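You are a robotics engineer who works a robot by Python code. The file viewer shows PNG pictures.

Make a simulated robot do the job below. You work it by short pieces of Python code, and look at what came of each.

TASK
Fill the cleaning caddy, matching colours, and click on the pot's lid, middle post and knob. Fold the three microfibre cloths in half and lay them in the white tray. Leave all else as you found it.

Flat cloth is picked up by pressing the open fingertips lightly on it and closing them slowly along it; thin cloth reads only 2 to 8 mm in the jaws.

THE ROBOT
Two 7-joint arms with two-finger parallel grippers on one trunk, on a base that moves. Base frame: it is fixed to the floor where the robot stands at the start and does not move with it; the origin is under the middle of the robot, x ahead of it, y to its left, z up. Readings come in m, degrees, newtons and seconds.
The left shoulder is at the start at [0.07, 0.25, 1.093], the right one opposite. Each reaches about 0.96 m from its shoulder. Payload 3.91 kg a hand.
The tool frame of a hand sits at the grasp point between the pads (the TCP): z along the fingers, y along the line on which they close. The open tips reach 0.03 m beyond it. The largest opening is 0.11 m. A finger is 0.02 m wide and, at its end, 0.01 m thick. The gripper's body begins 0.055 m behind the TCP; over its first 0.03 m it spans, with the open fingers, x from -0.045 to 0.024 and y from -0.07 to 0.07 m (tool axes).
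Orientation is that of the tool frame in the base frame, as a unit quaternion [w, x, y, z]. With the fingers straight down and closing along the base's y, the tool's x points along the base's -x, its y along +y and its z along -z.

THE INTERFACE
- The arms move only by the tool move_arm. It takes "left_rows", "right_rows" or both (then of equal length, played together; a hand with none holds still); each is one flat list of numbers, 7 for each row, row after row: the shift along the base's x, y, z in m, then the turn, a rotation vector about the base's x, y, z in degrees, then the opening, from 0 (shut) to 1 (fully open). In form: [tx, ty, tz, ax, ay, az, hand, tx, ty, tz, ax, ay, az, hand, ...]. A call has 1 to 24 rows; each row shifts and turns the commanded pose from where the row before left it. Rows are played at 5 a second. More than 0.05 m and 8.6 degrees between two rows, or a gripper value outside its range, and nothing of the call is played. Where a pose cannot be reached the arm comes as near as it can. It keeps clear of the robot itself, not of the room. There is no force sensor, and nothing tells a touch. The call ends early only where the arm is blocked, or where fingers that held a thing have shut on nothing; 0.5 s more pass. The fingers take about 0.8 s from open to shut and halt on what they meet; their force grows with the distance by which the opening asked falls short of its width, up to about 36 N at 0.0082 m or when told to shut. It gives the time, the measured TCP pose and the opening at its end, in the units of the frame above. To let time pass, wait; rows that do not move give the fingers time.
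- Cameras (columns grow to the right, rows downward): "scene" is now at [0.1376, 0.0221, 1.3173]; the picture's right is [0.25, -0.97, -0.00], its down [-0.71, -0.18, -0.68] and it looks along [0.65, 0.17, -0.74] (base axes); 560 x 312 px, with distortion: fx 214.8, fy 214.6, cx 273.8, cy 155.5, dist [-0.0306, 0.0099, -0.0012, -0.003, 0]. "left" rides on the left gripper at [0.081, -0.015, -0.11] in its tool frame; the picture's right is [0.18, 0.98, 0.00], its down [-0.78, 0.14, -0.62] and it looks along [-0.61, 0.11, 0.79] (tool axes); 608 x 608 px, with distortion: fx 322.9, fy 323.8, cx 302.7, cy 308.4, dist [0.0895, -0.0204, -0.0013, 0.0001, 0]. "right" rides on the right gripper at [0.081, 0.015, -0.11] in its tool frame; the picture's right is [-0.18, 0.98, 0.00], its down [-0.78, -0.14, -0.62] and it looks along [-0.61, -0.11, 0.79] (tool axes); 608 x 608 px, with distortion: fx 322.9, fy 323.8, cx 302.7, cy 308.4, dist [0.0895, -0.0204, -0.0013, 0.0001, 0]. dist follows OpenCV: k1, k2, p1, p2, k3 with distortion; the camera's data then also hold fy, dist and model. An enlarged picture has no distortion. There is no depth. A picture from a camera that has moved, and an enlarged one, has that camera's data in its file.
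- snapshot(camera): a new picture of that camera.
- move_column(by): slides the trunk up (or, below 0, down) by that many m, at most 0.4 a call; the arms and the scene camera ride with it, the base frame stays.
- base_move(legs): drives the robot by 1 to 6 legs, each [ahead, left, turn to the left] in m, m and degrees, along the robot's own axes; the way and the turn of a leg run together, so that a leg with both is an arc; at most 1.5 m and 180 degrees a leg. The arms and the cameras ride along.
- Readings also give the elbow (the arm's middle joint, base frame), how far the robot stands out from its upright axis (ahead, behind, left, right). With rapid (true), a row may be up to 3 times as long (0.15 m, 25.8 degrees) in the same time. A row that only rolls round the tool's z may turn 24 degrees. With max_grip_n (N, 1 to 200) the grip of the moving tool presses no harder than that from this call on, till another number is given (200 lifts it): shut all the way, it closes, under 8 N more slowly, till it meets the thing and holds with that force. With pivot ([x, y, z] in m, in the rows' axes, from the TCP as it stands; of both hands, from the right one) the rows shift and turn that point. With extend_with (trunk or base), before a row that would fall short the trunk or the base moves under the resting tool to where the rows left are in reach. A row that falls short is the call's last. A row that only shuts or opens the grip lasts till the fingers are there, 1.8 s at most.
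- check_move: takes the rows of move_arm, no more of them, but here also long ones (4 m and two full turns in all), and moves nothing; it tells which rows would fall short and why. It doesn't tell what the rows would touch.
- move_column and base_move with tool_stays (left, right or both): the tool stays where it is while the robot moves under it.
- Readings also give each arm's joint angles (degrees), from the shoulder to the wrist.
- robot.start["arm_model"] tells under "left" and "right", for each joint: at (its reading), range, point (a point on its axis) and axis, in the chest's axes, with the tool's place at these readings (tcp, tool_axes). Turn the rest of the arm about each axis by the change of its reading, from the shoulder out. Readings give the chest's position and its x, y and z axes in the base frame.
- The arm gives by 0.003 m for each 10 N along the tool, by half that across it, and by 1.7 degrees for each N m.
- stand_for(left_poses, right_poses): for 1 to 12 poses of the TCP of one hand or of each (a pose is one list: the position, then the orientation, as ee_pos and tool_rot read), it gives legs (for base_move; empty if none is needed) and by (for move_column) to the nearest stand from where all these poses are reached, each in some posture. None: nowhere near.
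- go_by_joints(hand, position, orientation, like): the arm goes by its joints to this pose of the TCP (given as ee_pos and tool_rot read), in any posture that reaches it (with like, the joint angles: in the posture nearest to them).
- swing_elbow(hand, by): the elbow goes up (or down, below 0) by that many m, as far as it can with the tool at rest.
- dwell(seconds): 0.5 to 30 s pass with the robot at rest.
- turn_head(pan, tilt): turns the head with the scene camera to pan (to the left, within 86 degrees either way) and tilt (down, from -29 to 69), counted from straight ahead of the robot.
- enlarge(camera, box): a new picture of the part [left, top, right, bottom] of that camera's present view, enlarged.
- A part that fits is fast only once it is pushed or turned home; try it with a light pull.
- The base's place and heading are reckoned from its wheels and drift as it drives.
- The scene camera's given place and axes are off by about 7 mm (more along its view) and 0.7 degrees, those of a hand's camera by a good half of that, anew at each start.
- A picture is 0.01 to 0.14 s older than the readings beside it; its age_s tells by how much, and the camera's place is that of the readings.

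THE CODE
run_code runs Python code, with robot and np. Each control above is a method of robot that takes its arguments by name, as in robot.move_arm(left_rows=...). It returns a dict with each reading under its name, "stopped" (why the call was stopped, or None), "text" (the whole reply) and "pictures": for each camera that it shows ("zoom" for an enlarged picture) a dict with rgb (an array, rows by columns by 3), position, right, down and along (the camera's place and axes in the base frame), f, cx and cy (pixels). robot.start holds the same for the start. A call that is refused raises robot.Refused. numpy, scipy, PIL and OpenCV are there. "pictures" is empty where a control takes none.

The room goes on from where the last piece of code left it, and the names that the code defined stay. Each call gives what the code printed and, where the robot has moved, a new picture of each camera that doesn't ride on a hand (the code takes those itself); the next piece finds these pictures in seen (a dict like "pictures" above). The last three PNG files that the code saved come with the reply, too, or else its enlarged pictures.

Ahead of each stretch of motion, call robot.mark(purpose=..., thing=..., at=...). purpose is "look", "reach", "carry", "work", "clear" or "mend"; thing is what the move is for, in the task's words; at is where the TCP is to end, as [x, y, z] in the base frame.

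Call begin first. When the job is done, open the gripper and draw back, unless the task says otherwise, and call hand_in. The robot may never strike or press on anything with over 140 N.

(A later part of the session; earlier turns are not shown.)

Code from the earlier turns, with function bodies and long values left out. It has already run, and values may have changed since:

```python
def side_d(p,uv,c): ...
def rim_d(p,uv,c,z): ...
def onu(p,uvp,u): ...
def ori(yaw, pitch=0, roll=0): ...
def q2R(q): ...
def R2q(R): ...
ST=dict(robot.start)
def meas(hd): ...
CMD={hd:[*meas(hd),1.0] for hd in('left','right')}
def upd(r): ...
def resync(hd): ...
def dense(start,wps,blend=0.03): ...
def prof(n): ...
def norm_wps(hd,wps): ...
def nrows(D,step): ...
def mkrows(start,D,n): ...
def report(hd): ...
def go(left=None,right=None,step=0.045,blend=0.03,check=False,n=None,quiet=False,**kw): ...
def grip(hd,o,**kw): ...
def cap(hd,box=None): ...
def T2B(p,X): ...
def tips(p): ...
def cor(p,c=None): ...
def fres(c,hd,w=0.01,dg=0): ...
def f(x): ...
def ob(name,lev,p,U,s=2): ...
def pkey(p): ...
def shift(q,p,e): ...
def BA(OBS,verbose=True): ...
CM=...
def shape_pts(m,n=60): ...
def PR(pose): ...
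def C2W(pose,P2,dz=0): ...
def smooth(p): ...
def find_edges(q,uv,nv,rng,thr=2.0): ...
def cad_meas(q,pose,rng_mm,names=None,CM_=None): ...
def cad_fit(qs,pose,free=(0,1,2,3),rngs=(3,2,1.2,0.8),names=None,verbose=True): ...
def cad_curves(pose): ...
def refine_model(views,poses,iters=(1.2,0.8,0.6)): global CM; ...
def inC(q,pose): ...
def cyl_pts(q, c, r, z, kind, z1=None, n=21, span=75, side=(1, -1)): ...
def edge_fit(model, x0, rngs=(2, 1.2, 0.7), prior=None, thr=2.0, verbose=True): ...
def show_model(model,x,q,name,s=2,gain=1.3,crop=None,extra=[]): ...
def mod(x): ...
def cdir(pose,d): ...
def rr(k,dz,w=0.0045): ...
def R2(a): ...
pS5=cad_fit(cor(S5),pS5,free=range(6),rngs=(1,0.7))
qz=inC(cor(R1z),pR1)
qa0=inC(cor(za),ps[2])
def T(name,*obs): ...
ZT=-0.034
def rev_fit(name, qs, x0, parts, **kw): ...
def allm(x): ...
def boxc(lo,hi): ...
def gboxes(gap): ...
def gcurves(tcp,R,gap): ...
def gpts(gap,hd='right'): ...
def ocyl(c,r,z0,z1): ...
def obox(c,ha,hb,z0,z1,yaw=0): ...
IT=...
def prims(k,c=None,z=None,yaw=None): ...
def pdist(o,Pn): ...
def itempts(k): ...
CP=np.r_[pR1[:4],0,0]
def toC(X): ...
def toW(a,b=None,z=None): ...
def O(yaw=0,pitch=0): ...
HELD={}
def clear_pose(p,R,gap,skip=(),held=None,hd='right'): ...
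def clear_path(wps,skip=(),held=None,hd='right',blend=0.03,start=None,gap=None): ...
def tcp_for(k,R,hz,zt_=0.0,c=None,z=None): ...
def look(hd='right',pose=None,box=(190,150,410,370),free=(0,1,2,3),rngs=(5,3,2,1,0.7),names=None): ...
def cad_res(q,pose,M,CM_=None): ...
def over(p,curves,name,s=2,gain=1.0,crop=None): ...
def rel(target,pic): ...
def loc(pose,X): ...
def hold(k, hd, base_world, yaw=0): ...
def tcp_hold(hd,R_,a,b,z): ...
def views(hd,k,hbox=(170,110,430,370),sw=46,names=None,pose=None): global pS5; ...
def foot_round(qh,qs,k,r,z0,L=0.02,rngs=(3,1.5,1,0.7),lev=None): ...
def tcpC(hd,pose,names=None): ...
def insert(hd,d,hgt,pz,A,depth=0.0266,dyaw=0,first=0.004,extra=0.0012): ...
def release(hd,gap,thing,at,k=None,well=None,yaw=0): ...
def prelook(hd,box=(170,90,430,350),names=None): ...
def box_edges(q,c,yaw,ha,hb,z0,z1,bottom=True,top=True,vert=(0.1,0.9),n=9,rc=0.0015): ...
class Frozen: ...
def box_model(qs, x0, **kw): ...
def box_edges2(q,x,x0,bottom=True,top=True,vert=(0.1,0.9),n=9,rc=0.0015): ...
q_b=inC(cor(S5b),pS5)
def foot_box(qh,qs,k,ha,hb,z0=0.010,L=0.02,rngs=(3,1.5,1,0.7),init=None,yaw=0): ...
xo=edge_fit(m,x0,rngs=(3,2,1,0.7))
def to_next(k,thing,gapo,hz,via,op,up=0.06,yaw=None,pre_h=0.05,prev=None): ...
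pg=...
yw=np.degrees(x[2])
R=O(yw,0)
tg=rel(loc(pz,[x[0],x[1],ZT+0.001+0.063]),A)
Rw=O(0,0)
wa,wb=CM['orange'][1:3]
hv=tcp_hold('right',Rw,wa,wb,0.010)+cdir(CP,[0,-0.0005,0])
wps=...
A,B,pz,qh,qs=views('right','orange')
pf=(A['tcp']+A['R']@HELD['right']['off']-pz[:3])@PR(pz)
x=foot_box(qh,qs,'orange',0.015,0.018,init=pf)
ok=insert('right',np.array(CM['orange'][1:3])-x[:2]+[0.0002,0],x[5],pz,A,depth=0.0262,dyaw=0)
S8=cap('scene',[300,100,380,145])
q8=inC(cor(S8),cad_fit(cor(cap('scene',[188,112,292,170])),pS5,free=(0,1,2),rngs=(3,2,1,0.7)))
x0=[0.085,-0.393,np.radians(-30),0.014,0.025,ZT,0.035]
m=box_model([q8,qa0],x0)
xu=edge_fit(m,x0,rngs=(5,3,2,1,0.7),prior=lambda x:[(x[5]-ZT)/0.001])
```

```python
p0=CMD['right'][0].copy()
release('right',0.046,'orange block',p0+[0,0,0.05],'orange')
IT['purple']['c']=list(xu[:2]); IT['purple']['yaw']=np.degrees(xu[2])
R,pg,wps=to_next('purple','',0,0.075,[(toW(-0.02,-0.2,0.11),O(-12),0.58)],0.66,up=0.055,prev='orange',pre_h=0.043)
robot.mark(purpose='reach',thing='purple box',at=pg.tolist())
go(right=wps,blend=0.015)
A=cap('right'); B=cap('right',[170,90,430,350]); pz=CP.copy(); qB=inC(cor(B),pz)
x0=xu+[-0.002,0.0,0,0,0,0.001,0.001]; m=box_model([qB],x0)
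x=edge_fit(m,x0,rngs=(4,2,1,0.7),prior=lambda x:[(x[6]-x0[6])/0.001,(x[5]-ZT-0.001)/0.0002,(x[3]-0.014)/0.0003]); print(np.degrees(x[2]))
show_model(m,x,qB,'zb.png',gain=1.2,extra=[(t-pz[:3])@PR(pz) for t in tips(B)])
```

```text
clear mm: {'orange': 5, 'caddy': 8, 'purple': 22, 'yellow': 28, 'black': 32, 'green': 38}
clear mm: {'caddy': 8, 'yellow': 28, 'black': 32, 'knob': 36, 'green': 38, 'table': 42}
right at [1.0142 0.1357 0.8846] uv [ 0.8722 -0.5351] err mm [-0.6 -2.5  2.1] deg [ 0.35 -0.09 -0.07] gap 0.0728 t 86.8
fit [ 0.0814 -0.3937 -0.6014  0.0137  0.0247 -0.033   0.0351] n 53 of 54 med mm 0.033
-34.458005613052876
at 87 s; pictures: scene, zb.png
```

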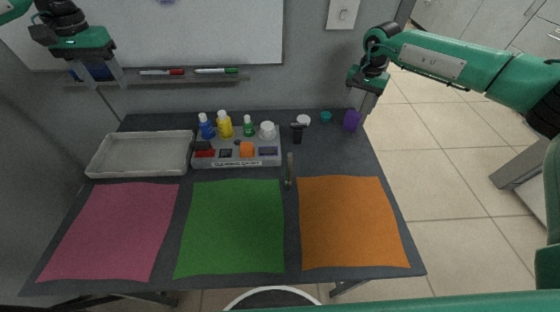

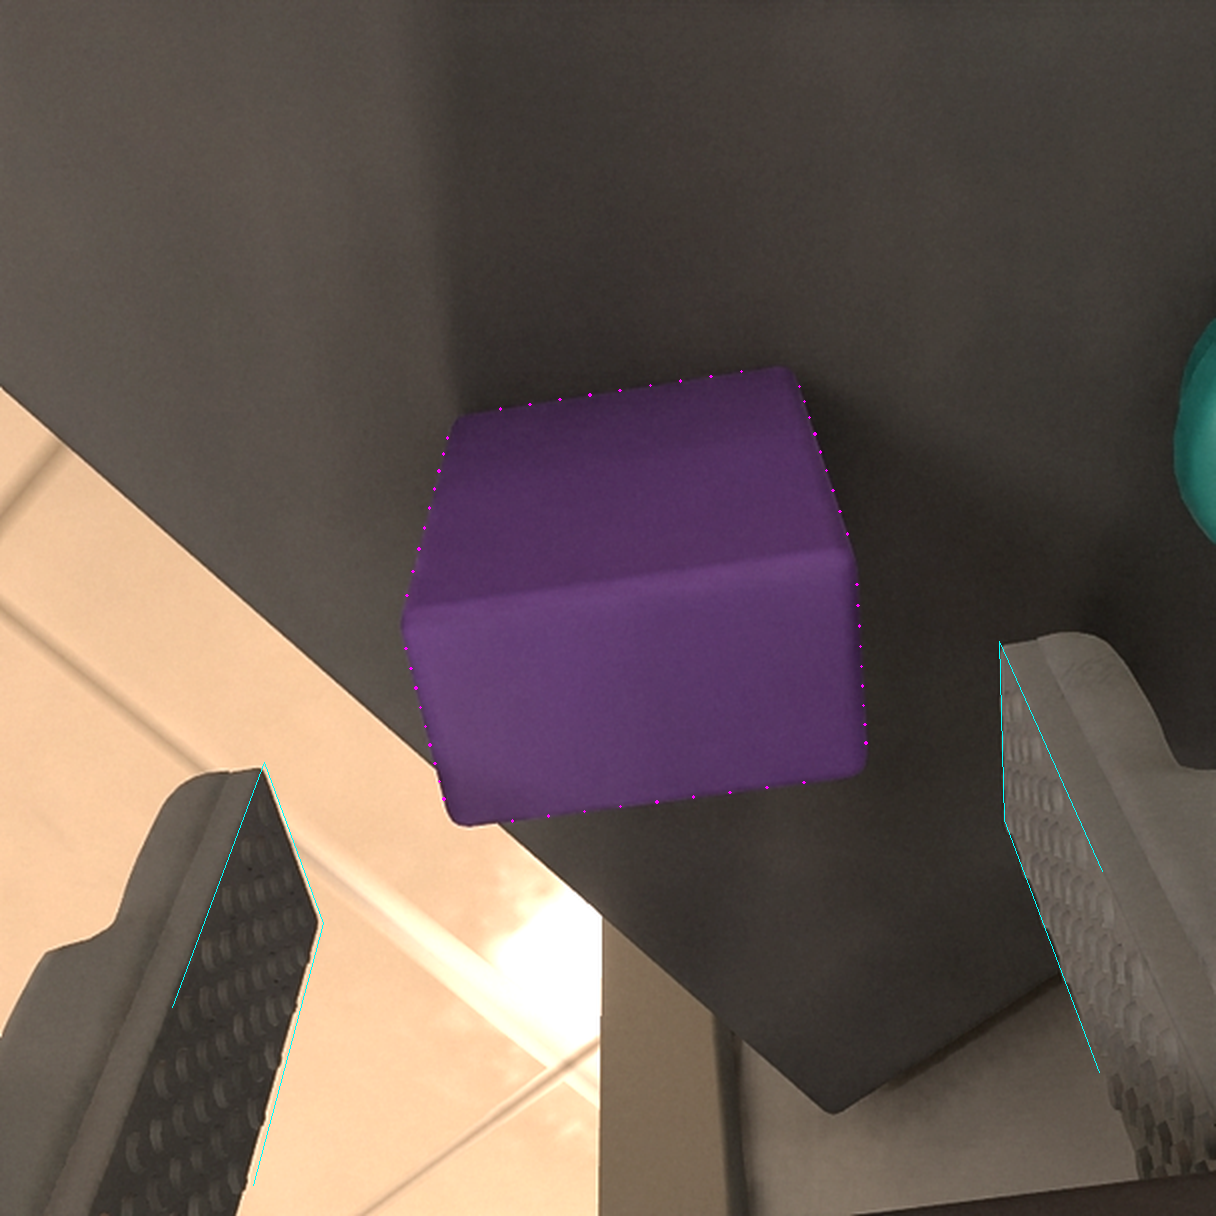

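```python
yw=np.degrees(x[2]); R=O(yw,0)
tg=rel(loc(pz,[x[0],x[1],ZT+0.001+0.075]),A); print((tg-pg)*1000)
go(right=[(tg,R,0.6)],step=0.025)
grip('right',0.0,max_grip_n=25)
hold('purple','right',tg-[0,0,0.075],yw)
Rw=O(0,0); wa,wb=CM['purple'][1:3]; hv=tcp_hold('right',Rw,wa,wb,0.010)
wps=[(tcp_hold('right',R,0.07,-0.388,0.01),R),(tcp_hold('right',O(-8),-0.035,-0.265,0.026),O(-8)),(tcp_hold('right',Rw,-0.044,-0.13,0.028),Rw),(hv+[0,0,0.012],Rw),(hv,Rw)]
clear_path(wps,skip=['purple'],held=HELD['right']['pts'],gap=0.05,blend=0.02)
clear_path([(hv-[0,0,0.036],)],skip=['purple'],gap=0.057,start=[hv,Rw,0.4])
robot.mark(purpose='carry',thing='purple box',at=(hv-[0,0,0.0366]).tolist())
go(right=wps,blend=0.02)
A,B,pz,qh,qs=views('right','purple'); pf=(A['tcp']+A['R']@HELD['right']['off']-pz[:3])@PR(pz); print('pred foot',pf, ST['right_joint angles'])
x=foot_box(qh,qs,'purple',0.014,0.025,init=pf)
```

```text
[-0.0806  0.6273 -1.0501]
right at [1.0139 0.136  0.8402] uv [ 0.8721 -0.5347] err mm [-0.8 -2.8  1.7] deg [ 0.11  0.12 -0.02] gap 0.0656 t 87.6
right at [1.0137 0.136  0.8407] uv [ 0.872  -0.5345] err mm [-1.  -2.8  2.2] deg [ 0.12 -0.11 -0.02] gap 0.0486 t 89.1
clear mm: {'held-table': -1, 'held-caddy': 10, 'held-orange': 21, 'orange': 26, 'held-black': 36, 'held-pot': 40}
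clear mm: {'orange': 6, 'caddy': 19, 'green': 45, 'pot': 50, 'post': 53, 'table': 53}
right at [0.7301 0.2876 0.8855] uv [ 0.7478 -0.2379] err mm [-0.6 -1.2  2. ] deg [0.22 0.08 0.08] gap 0.0486 t 91.7
caddy [ 0.7894 -0.1422  0.7989] yaw 39.21 tilt [ 0.15 -0.  ] n 445 med 0.16
caddy [ 0.7945 -0.1434  0.8021] yaw 39.06 tilt [-0.16  0.04] n 441 med 0.09
pred foot [-0.0416 -0.0954  0.0119] [92.9, 18.3, -95.5, 94.3, -87.8, 84.9, -104.2]
fit [-0.0413 -0.0955  0.0026  0.014   0.0245  0.0108  0.0308] n 53 of 54 med mm 0.043
to go mm [-0.62 -0.84] yaw 0.15 height 10.8 well half [0.0151 0.0262]
at 92 s; pictures: scene, za.png, zb.png
```

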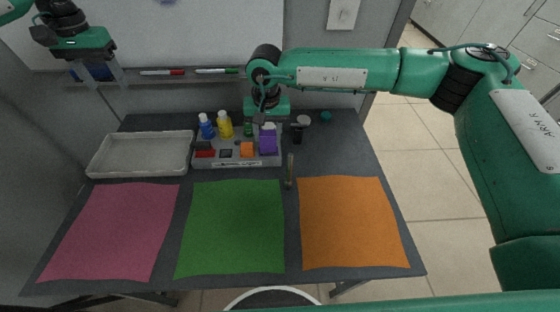

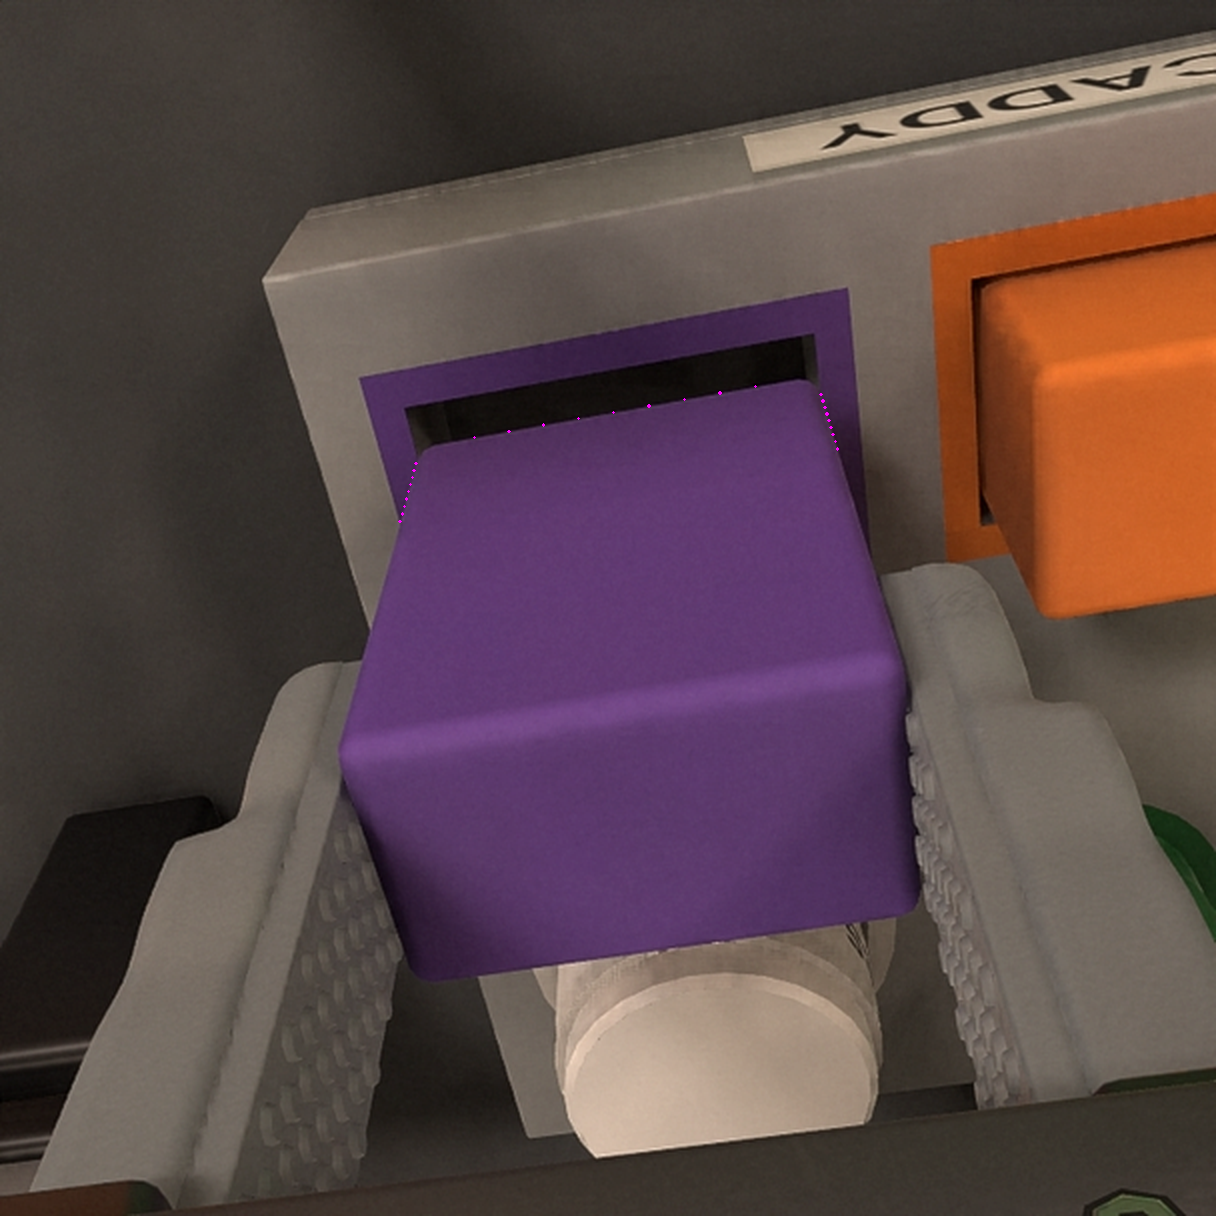

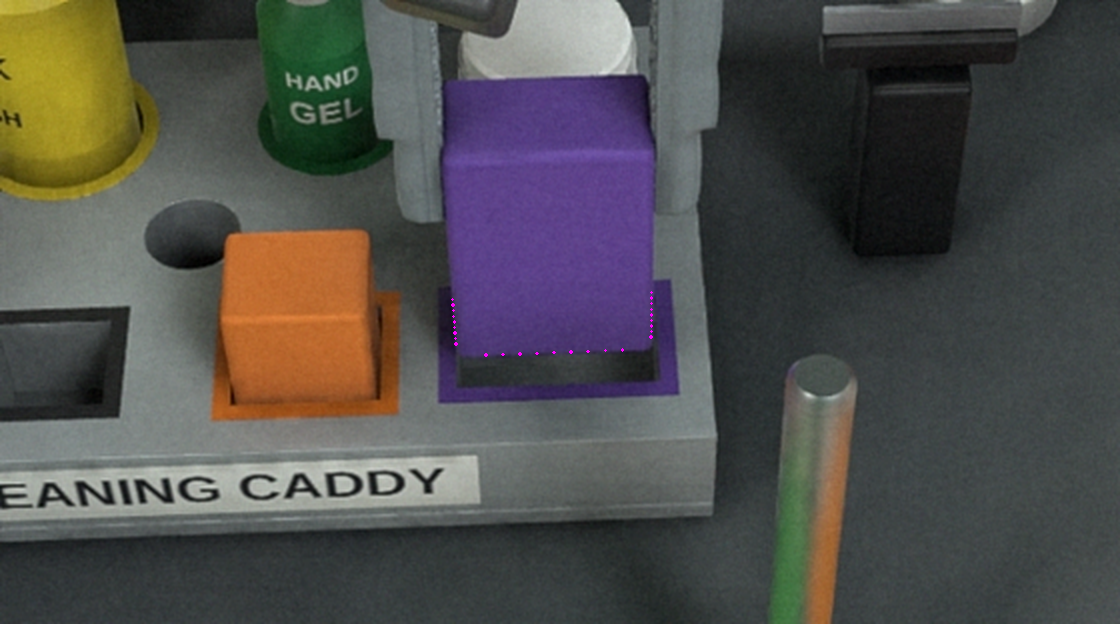

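```python
ok=insert('right',np.array(CM['purple'][1:3])-x[:2]+[0.0002,0],x[5],pz,A,depth=0.0262,dyaw=0)
x0=[0.0285,-0.1955,0,0.0132,0.014,ZT,0.028]; m=box_model([q_b,qa0,qz],x0,top=False,vert=(0.1,0.8))
xk_=edge_fit(m,x0,rngs=(2,1,0.7),prior=lambda x:[(x[6]-0.028)/0.001,(x[5]-ZT)/0.001,(x[3]-0.0131)/0.001],thr=1.0); print('black',np.degrees(xk_[2]))
if ok:
    p0=CMD['right'][0].copy()
    release('right',0.057,'purple box',p0+[0,0,0.05],'purple')
    IT['black']['c']=list(xk_[:2]); IT['black']['yaw']=np.degrees(xk_[2])
    R=O(IT['black']['yaw']-90,0); pg=tcp_for('black',R,0.072); pre=pg+[0,0,0.053]; p0=CMD['right'][0]
    wps=[(p0+[0,0,0.052],None,None),(pre+[0,0,0.012],R,0.46),(pre,R,0.46)]
    clear_path(wps,blend=0.01); clear_path(wps+[(pg,)],skip=['purple','black'],blend=0.01)
    robot.mark(purpose='reach',thing='black scraper',at=pg.tolist())
    go(right=wps,blend=0.01)
    A=cap('right'); B=cap('right',[170,90,430,350]); pz=cad_fit([cor(A)],CP,rngs=(5,3,2,1,0.7),names=['out','white']); qB=inC(cor(B),pz)
    x0=xk_.copy(); m=box_model([qB],x0,top=False,vert=(0.1,0.8))
    x=edge_fit(m,x0,rngs=(3,2,1,0.7),prior=lambda x:[(x[6]-x0[6])/0.001,(x[5]-ZT)/0.0002,(x[4]-0.014)/0.0002]); print(np.degrees(x[2]))
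    show_model(m,x,qB,'zb.png',gain=1.6,extra=[(t-pz[:3])@PR(pz) for t in tips(B)]); over(cor(A),cad_curves(pz),'za.png',s=1,gain=1.2)
```

```text
entry off mm [-0.4  0.2  0.1]
depth mm 24.9 side [-0.1011  0.2022]
right at [0.7295 0.2859 0.849 ] uv [ 0.7462 -0.2389] err mm [-1.4 -2.   3.7] deg [0.22 0.08 0.08] gap 0.0486 t 94.4
fit [ 0.0282 -0.1956  0.0016  0.013   0.0136 -0.0357  0.028 ] n 89 of 108 med mm 0.148
black 0.09282080899067921
clear mm: {'purple': 3, 'orange': 6, 'caddy': 19, 'black': 24, 'pot': 37, 'green': 45}
clear mm: {'orange': 6, 'caddy': 19, 'pot': 37, 'table': 42, 'green': 45, 'post': 52}
right at [0.8473 0.2546 0.8917] uv [ 0.8178 -0.3375] err mm [-0.5 -1.6  2.2] deg [-0.46 -0.16  0.16] gap 0.0507 t 98.6
caddy [ 0.7868 -0.1437  0.7986] yaw 39.35 tilt [0. 0.] n 56 med 0.18
fit [ 0.028  -0.1946 -0.0235  0.0126  0.014  -0.034   0.028 ] n 31 of 36 med mm 0.067
-1.3473646781770523
at 99 s; pictures: scene, zb.png, za.png
```

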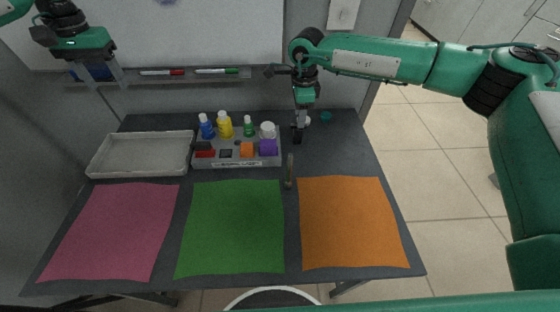

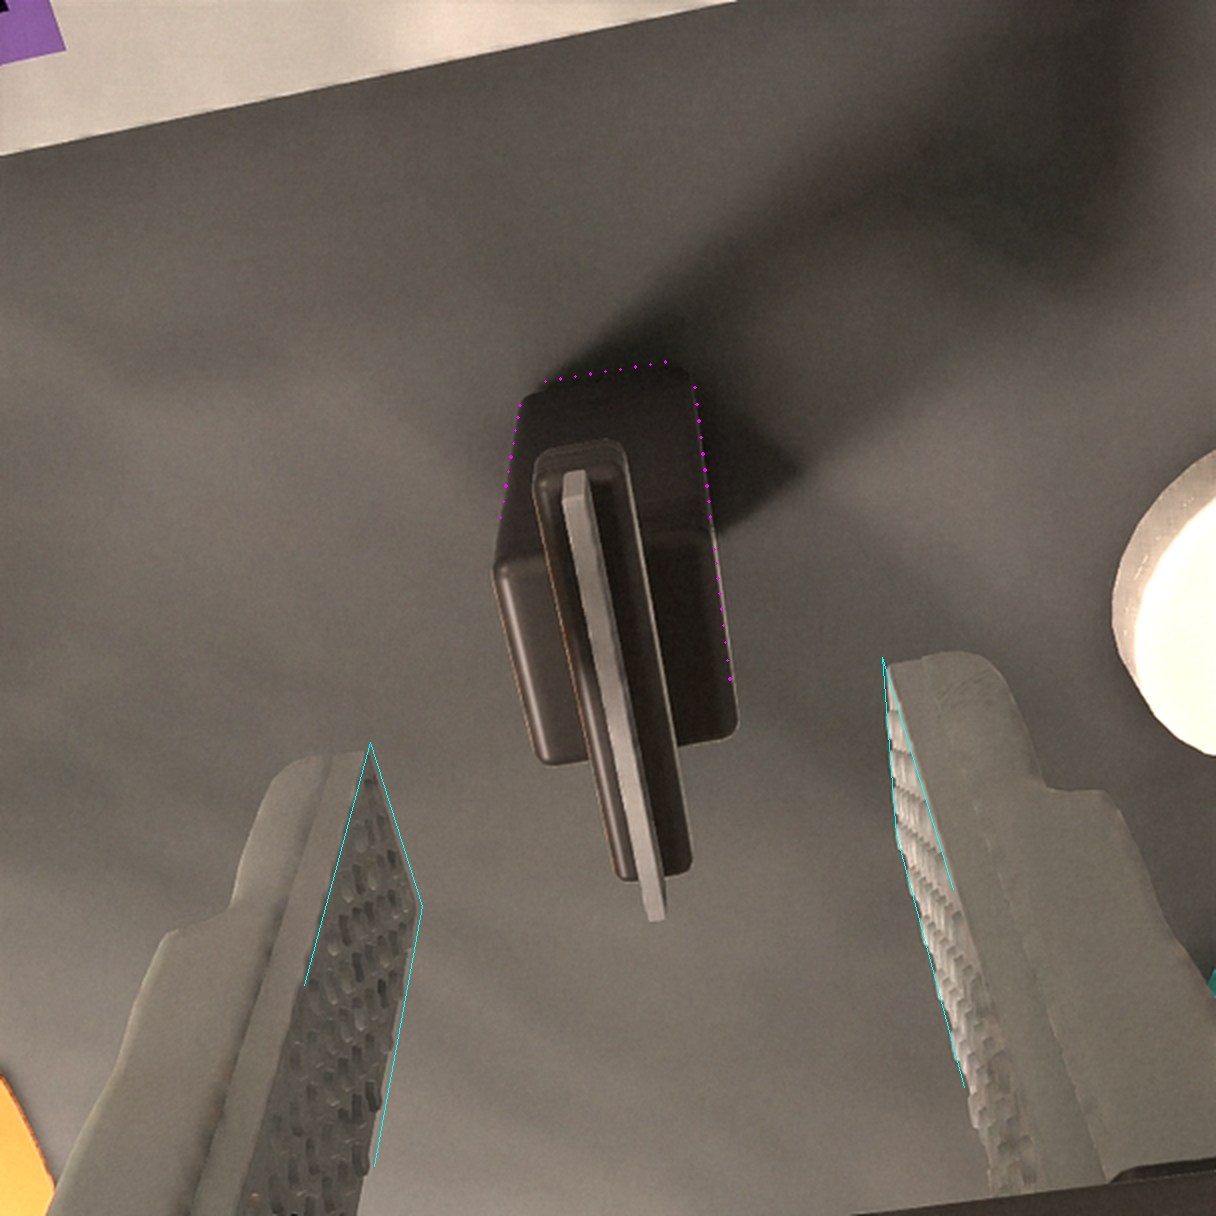

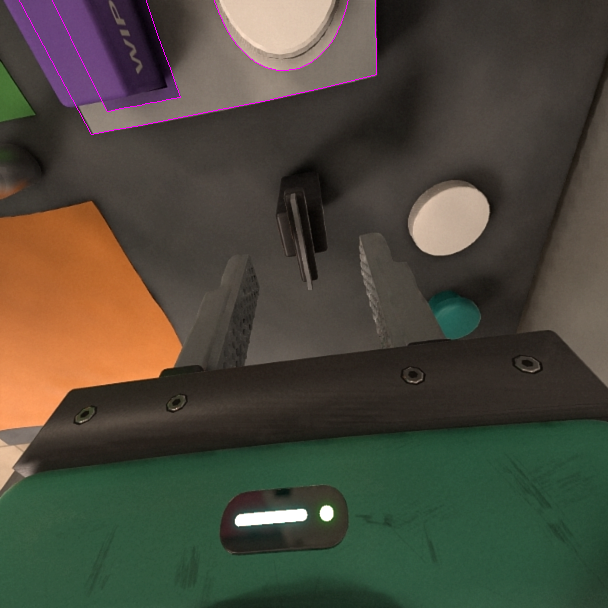

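```python
yw=0.0; R=O(-90,0)
tg=rel(loc(pz,[x[0],x[1],ZT+0.072]),A); print((tg-pg)*1000)
go(right=[(tg,R,0.4)],step=0.025)
grip('right',0.0,max_grip_n=25)
hold('black','right',tg-[0,0,0.072],yw)
Rw=O(-90,0); wa,wb=CM['black'][1:3]; hv=tcp_hold('right',Rw,wa,wb,0.010)+cdir(CP,[0,-0.001,0])
wps=[(tcp_hold('right',R,0.022,-0.19,0.062),R),(tcp_hold('right',R,-0.035,-0.06,0.064),R),(tcp_hold('right',Rw,wa,wb-0.003,0.058),Rw),(hv,Rw)]
clear_path(wps,skip=['black'],held=HELD['right']['pts'],gap=0.026,blend=0.02)
clear_path([(hv-[0,0,0.036],)],skip=['black'],gap=0.038,start=[hv,Rw,0.4])
pl,Rl=meas('left'); dl=gpts(0.066,'left')@Rl.T+pl; dr=gpts(0.03)@Rw.T+hv
from scipy.spatial import cKDTree
print('to left hand',cKDTree(dl).query(dr)[0].min())
robot.mark(purpose='carry',thing='black scraper',at=(hv-[0,0,0.0366]).tolist())
go(right=wps,blend=0.02)
A,B,pz,qh,qs=views('right','black'); pf=(A['tcp']+A['R']@HELD['right']['off']-pz[:3])@PR(pz); print('pred foot',pf, ST['right_joint angles'])
x=foot_box(qh,qs,'black',0.013,0.014,init=pf,rngs=(2,1.2,0.7))
```

```text
[-1.4    -2.076  -2.0945]
right at [0.845  0.2523 0.8366] uv [ 0.8146 -0.3378] err mm [-1.4 -1.9  2.1] deg [ 0.01 -0.26 -0.21] gap 0.0435 t 99.9
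right at [0.8452 0.2513 0.8365] uv [ 0.8141 -0.3387] err mm [-1.2 -2.9  2. ] deg [-0.2  -0.16 -0.11] gap 0.0252 t 100.8
clear mm: {'held-table': -2, 'held-caddy': 10, 'held-purple': 21, 'held-red': 25, 'held-orange': 29, 'held-pot': 31}
clear mm: {'caddy': 16, 'yellow': 17, 'red': 29, 'orange': 37, 'green': 41, 'blue': 41}
to left hand 0.10252303554714894
right at [0.6458 0.3865 0.8828] uv [ 0.7448 -0.108 ] err mm [-1.5 -1.5  2.3] deg [-0.15 -0.31 -0.11] gap 0.0252 t 103.5
caddy [ 0.7874 -0.1447  0.799 ] yaw 39.25 tilt [-0.43 -0.2 ] n 486 med 0.22
caddy [ 0.7944 -0.1429  0.8021] yaw 39.06 tilt [-0.16  0.04] n 438 med 0.09
pred foot [-0.0424  0.0363  0.012 ] [93.5, 0.0, -97.1, 78.8, -85.5, 83.9, -11.3]
fit [-0.0421  0.0356  0.0139  0.0129  0.0136  0.0106  0.0306] n 64 of 63 med mm 0.05
to go mm [-1.87 -1.46] yaw 0.8 height 10.6 well half [0.0141 0.0151]
at 103 s; pictures: scene, za.png, zb.png
```

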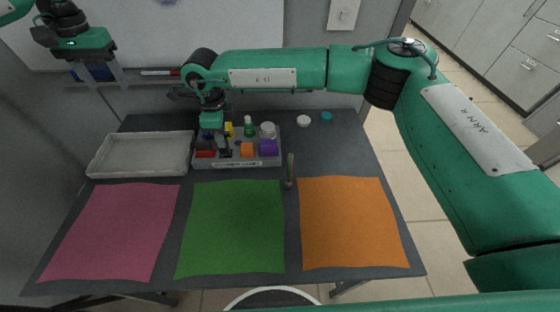

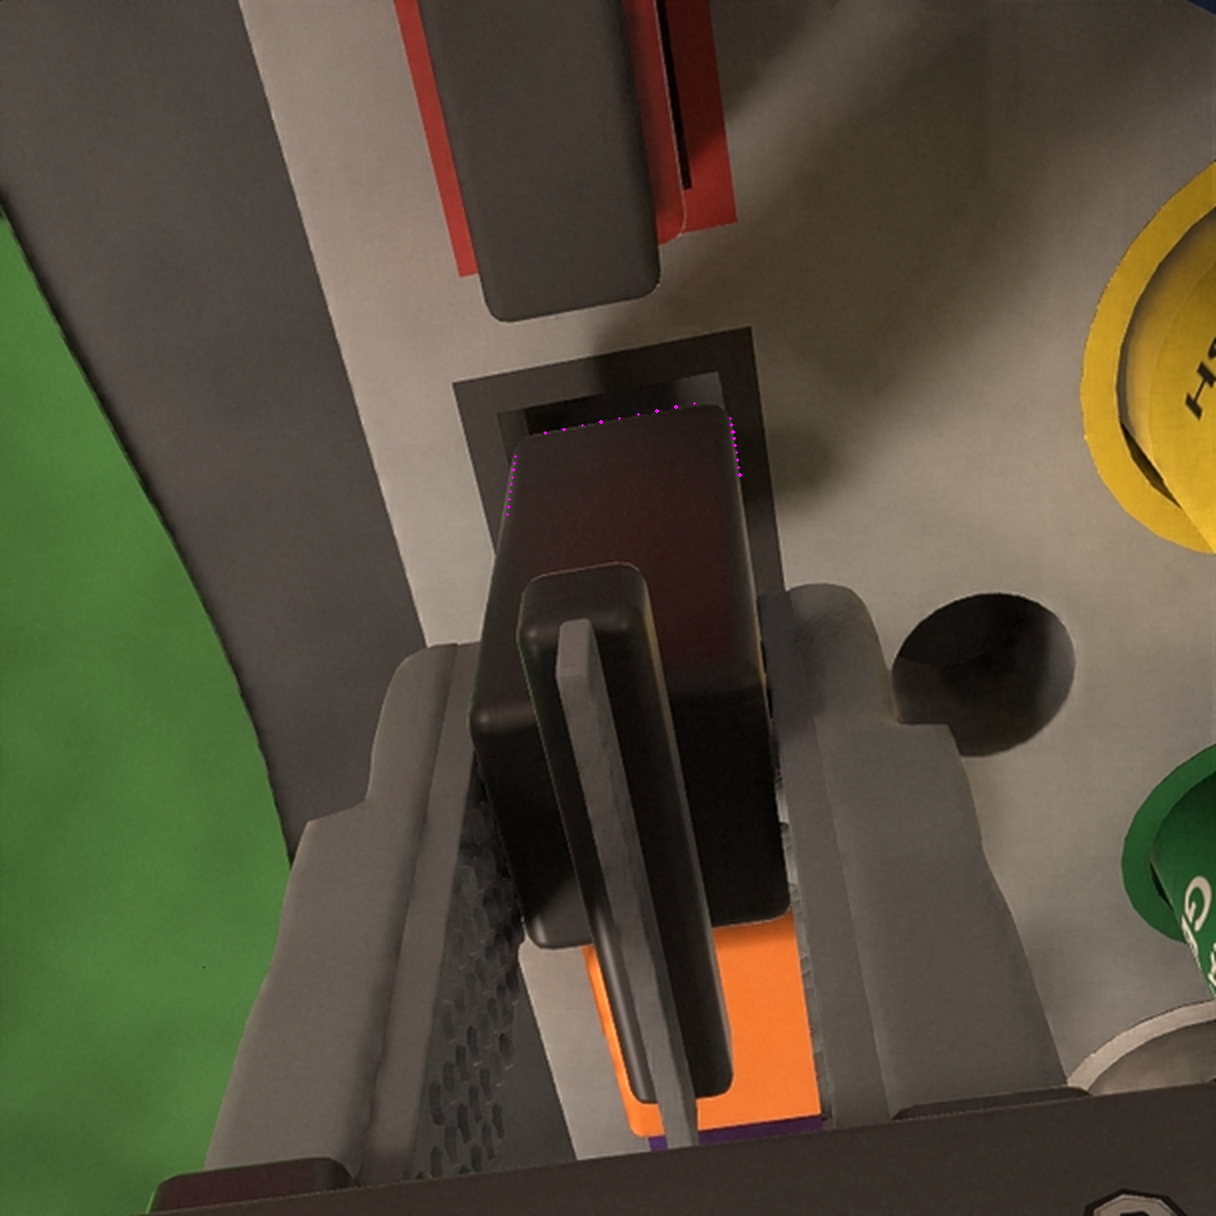

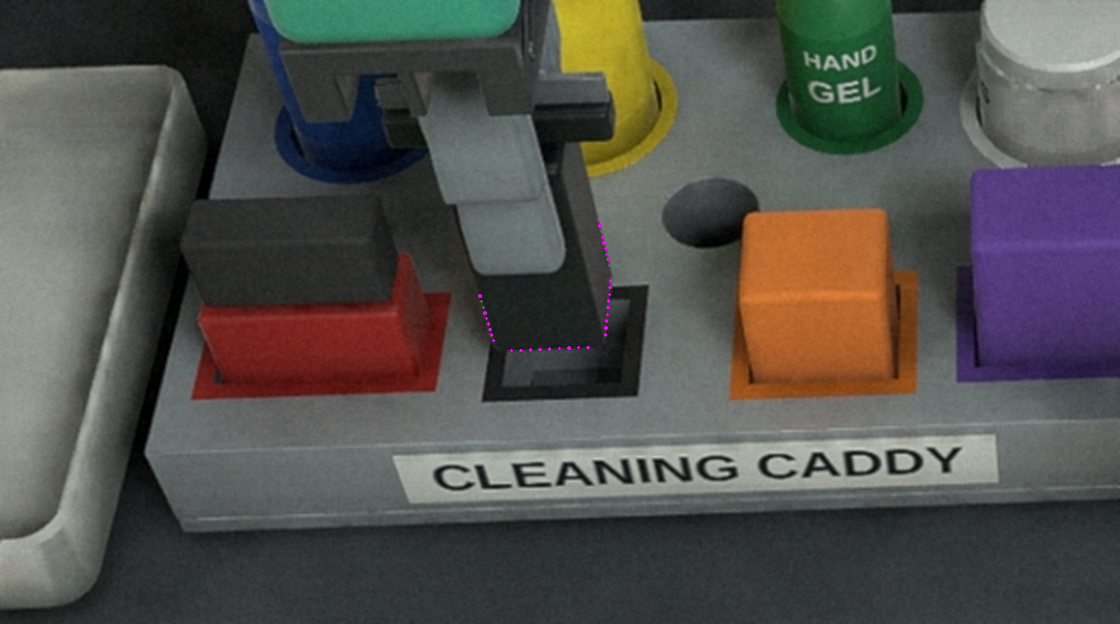

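```python
ok=insert('right',np.array(CM['black'][1:3])-x[:2]+[0.0001,0],x[5],pz,A,depth=0.0262,dyaw=-0.4)
if ok:
    p0=CMD['right'][0].copy()
    release('right',0.038,'black scraper',p0+[0,0,0.06],'black')
    R=O(0,0); pg=tcp_for('lid',R,0.032); pre=pg+[0,0,0.032]; p0=CMD['right'][0]
    wps=[(p0+[0,0,0.066],None,None),(toW(0.02,-0.12,0.125),O(-35),0.55),(pre+[-0.005,-0.005,0.05],R,0.68),(pre,R,0.68)]
    clear_path(wps,blend=0.015); clear_path(wps+[(pg,)],skip=['lid','black'],blend=0.015)
    robot.mark(purpose='reach',thing="pot's lid",at=pg.tolist())
    go(right=wps,blend=0.015)
    A=cap('right'); B=cap('right',[200,130,400,330]); pz=cad_fit([cor(A)],CP,rngs=(5,3,2,1,0.7),names=['out','white']); qB=inC(cor(B),pz)
    S9=cap('scene',[188,105,292,170]); pS=cad_fit(cor(S9),pS5,free=(0,1,2),rngs=(3,2,1,0.7)); over(S9,[],'za.png',gain=1.3)
    S9b=cap('scene',[262,100,355,152]); q9=inC(cor(S9b),pS)
    x,m=rev_fit('lid',[qB,q9],[0.128,-0.2313,0.0253,-0.0225,ZT],lambda x,q:[(x[2],x[3],'far'),(x[2],x[4],'near'),(x[2],x[4]+0.002,'side',x[3]-0.002)],rngs=(3,2,1,0.7))
    show_model(m,x,qB,'zb.png',gain=1.2,extra=[(t-pz[:3])@PR(pz) for t in tips(B)]); show_model(m,x,q9,'zc.png')
    print('tcp in caddy',(A['tcp']-pz[:3])@PR(pz))
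```

```text
entry off mm [ 0.3 -0.8  0.4]
depth mm 26.9 side [-0.1957 -0.3279]
right at [0.6453 0.3838 0.8449] uv [ 0.7427 -0.1098] err mm [-1.5 -1.9  2.8] deg [-0.36 -0.21  0.29] gap 0.0252 t 105.7
clear mm: {'black': 4, 'caddy': 16, 'yellow': 18, 'knob': 20, 'green': 21, 'board': 24}
clear mm: {'table': 2, 'knob': 11, 'caddy': 16, 'yellow': 18, 'green': 21, 'board': 24}
right at [0.9464 0.2896 0.83  ] uv [ 0.9168 -0.3729] err mm [-1.3 -2.   1.5] deg [ 0.18 -0.18 -0.03] gap 0.0751 t 109.9
caddy [ 0.8957 -0.1642  0.8332] yaw 38.02 tilt [0. 0.] n 6 med 0.19
caddy [ 0.7945 -0.1432  0.8023] yaw 39.06 tilt [-0.16  0.04] n 481 med 0.12
lid code20:13: RuntimeWarning: invalid value encountered in arccos
  b=np.arccos(r/np.linalg.norm(d)); zs=np.linspace(z,z1,n//2); X=[]
fit [ 74.6981 -17.3249   3.9036 -66.6605 -66.3254] n 13 of 124 med mm 40.815
tcp in caddy [ 0.0252 -0.2083 -0.0032]
at 110 s; pictures: scene, za.png, zb.png, zc.png
```

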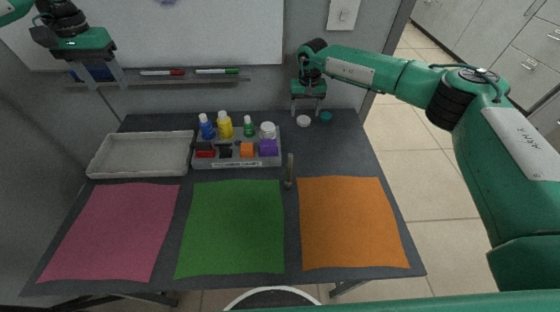

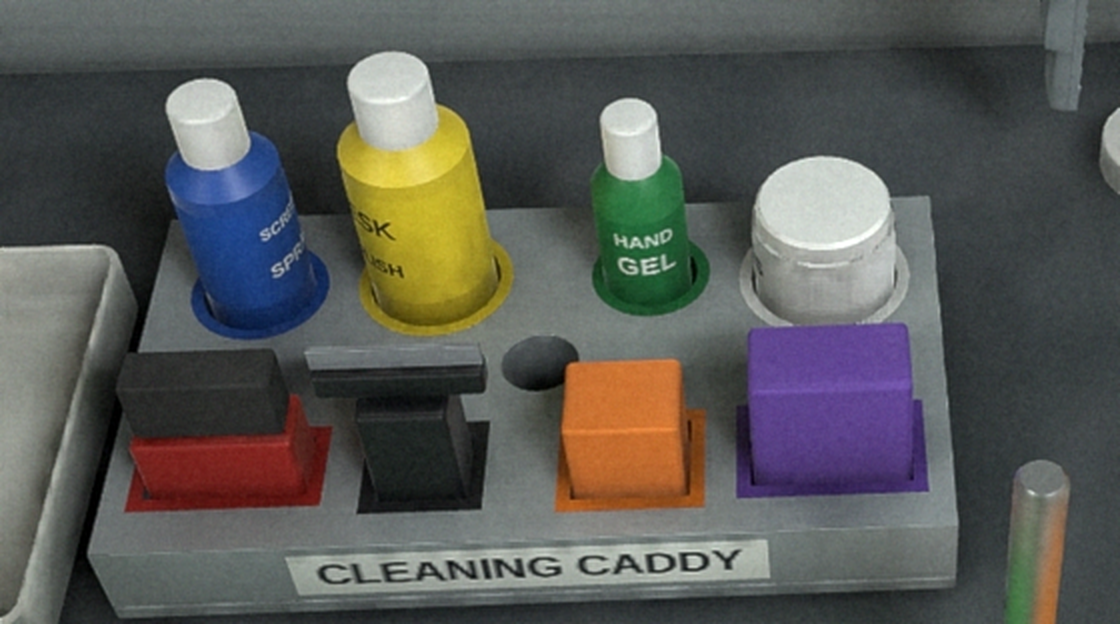

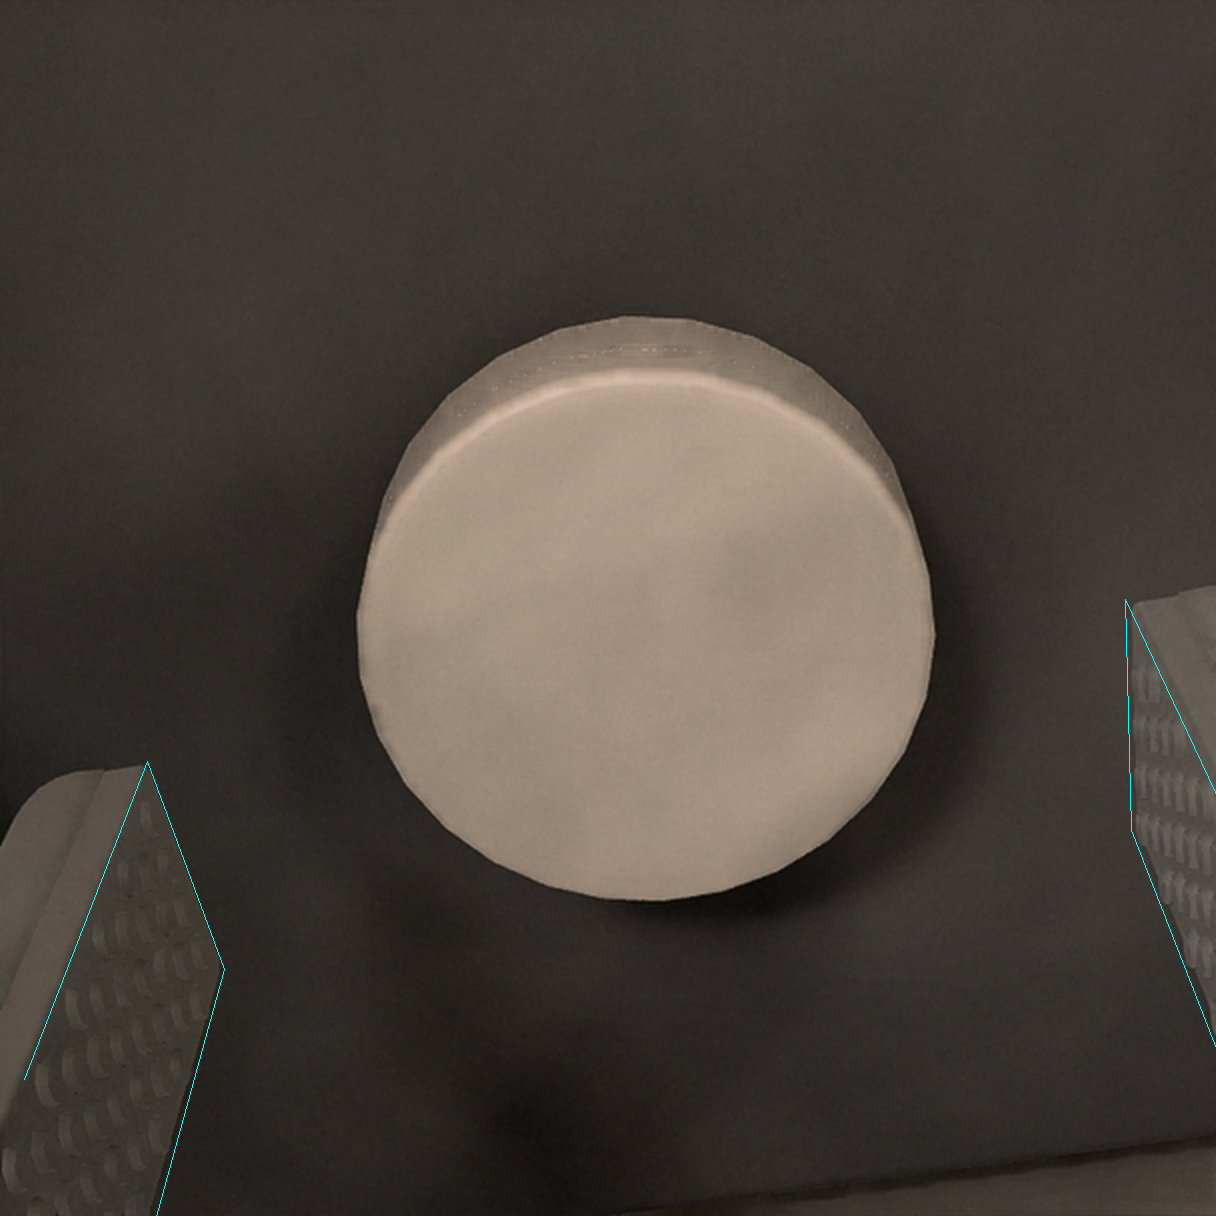

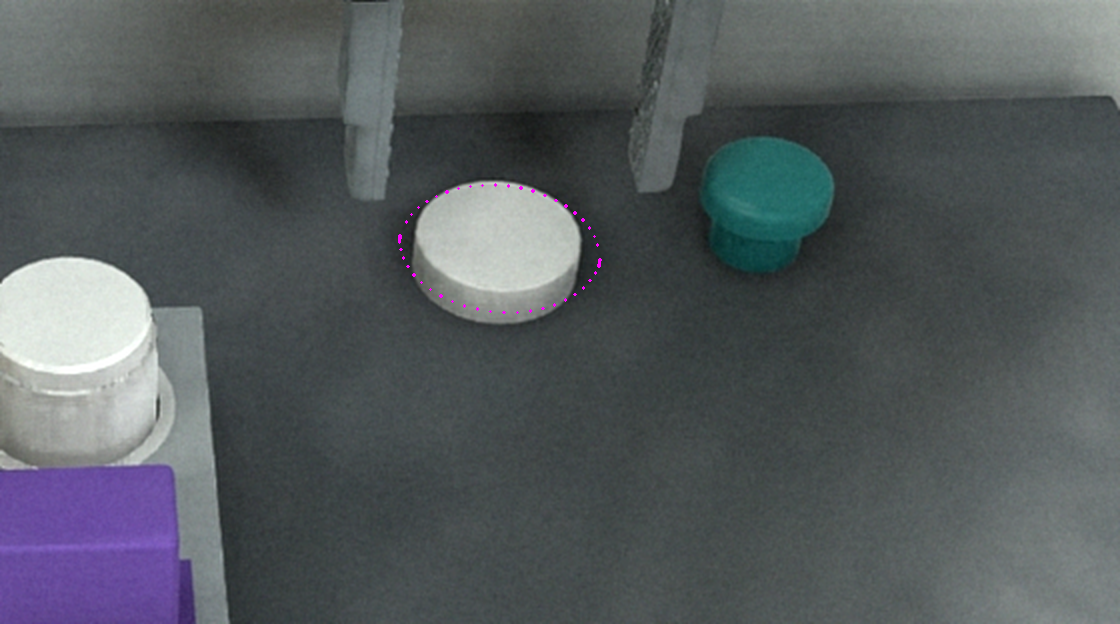

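```python
parts=lambda x,q:[(x[2],x[3],'far'),(x[2],x[4],'near'),(x[2],x[4]+0.002,'side',x[3]-0.002)]
xl,m=rev_fit('lid scene',[q9],[0.128,-0.2313,0.0253,-0.0225,ZT],parts,prior=lambda x:[(x[4]-ZT)/0.0001],rngs=(3,2,1,0.7))
pz=CP.copy(); qB=inC(cor(B),pz)
x,m=rev_fit('lid hand',[qB],xl+[-0.002,0,0,0.001,0.001],parts,prior=lambda x:[(x[2]-xl[2])/0.00002],rngs=(3,2,1,0.7))
show_model(m,x,qB,'zb.png',gain=1.2,s=1); print('tcp',toC(A['tcp']))
qS=inC(cor(S9),pS)
for k,r_,H_ in[('blue',0.0098,0.111),('yellow',0.012,0.1157),('green',0.009,0.096)]:
    xx,_=rev_fit(k,[qS],[*CM[k][1:3],r_,H_-0.0266],lambda x,q:[(x[2],x[3],'far'),(x[2],x[3]-0.015,'side',x[3]-0.004)],prior=lambda x:[(x[0]-CM[k][1])/0.0003],verbose=False); print('foot z',round((xx[3]-H_)*1000,1))
xpot,mpot=rev_fit('pot',[qS,q9],[*CM['white'][1:3],0.0217,0.0345,0.0242],lambda x,q:[(x[2],x[3],'far'),(x[2],x[3],'near'),(x[4],0.006,'side',0.02)],rngs=(1.5,1,0.7),prior=lambda x:[(x[0]-CM['white'][1])/0.0005])
for k,ha,hb,H_ in[('purple',0.0137,0.0247,0.0685),('orange',0.0148,0.0178,0.057)]:
    x0=np.r_[CM[k][1:3],0,ha,hb,0.002,H_-0.0266]; mm=box_model([qS],x0,bottom=False,vert=(0.3,0.9))
    xx=edge_fit(mm,x0,rngs=(2,1,0.7),prior=lambda x:[(x[0]-x0[0])/0.0002,(x[3]-ha)/0.0001,(x[5]-0.002)/0.001],verbose=False); print(k,'foot z',round((xx[6]-H_)*1000,1))
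```

```text
lid scene fit [ 0.1253 -0.2307  0.0254 -0.0207 -0.034 ] n 63 of 62 med mm 0.057
lid hand fit [ 0.1257 -0.2318  0.0254 -0.0224 -0.035 ] n 63 of 62 med mm 0.024
tcp [ 0.1257 -0.2321  0.0315]
blue foot z -27.3
yellow foot z -26.5
green foot z -25.7
pot fit [ 0.0365 -0.0966  0.0226  0.0344  0.0243] n 101 of 124 med mm 0.087
purple foot z -25.7
orange foot z -26.3
at 110 s; pictures: zb.png
```

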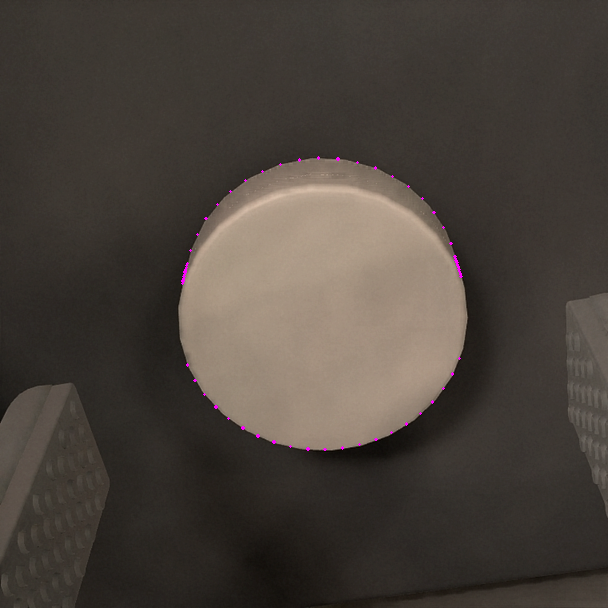

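```python
tg=rel(loc(pz,[x[0],x[1],x[4]+0.0325]),A); print((tg-CMD['right'][0])*1000)
go(right=[(tg,R,0.58)],step=0.015)
grip('right',0.0,max_grip_n=33)
Bl=cap('right',[200,170,400,370]); over(Bl,[],'zc.png',s=1,gain=1.2)
IT['lid']['parts']=[('c',0.0255,0,0.013)]
hold('lid','right',tg-[0,0,0.0325])
Rw=O(28,0); wa,wb=0.0365,-0.0966; hv=tcp_hold('right',Rw,wa,wb,0.0344+0.008)+cdir(CP,[0,0.0005,0])
wps=[(tcp_hold('right',R,0.115,-0.225,0.03),R),(tcp_hold('right',O(18),0.06,-0.15,0.062),O(18)),(hv+[0,0,0.012],Rw),(hv,Rw)]
clear_path(wps,skip=['lid'],held=HELD['right']['pts'],gap=0.05,blend=0.015)
clear_path([(hv-[0,0,0.02],)],skip=['lid','pot'],gap=0.06,start=[hv,Rw,0.4])
robot.mark(purpose='carry',thing="pot's lid",at=(hv-[0,0,0.017]).tolist())
go(right=wps,blend=0.015,step=0.035)
A=cap('right'); B=cap('right',[170,110,430,370]); over(B,[],'za.png',gain=1.2)
S=cap('scene',[222,104,315,156]); over(S,[],'zb.png',gain=1.2)
```

```text
[ -0.1714   0.2087 -33.9949]
right at [0.9466 0.2895 0.7963] uv [ 0.9169 -0.3731] err mm [-0.9 -2.3  1.7] deg [-0.18 -0.18 -0.03] gap 0.0629 t 111.2
right at [0.9467 0.2896 0.7962] uv [ 0.917  -0.3731] err mm [-0.8 -2.2  1.6] deg [ 0.07  0.15 -0.03] gap 0.0496 t 112.1
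clear mm: {'held-table': -2, 'table': 0, 'held-pot': 9, 'pot': 11, 'green': 12, 'held-green': 20}
clear mm: {'green': 6, 'caddy': 25, 'purple': 35, 'orange': 38, 'yellow': 53, 'ledge': 56}
right at [0.7903 0.3365 0.8749] uv [ 0.8253 -0.238 ] err mm [-1.  -2.1  1.5] deg [ 0.19  0.13 -0.03] gap 0.0496 t 114.4
at 114 s; pictures: scene, zc.png, za.png, zb.png
```

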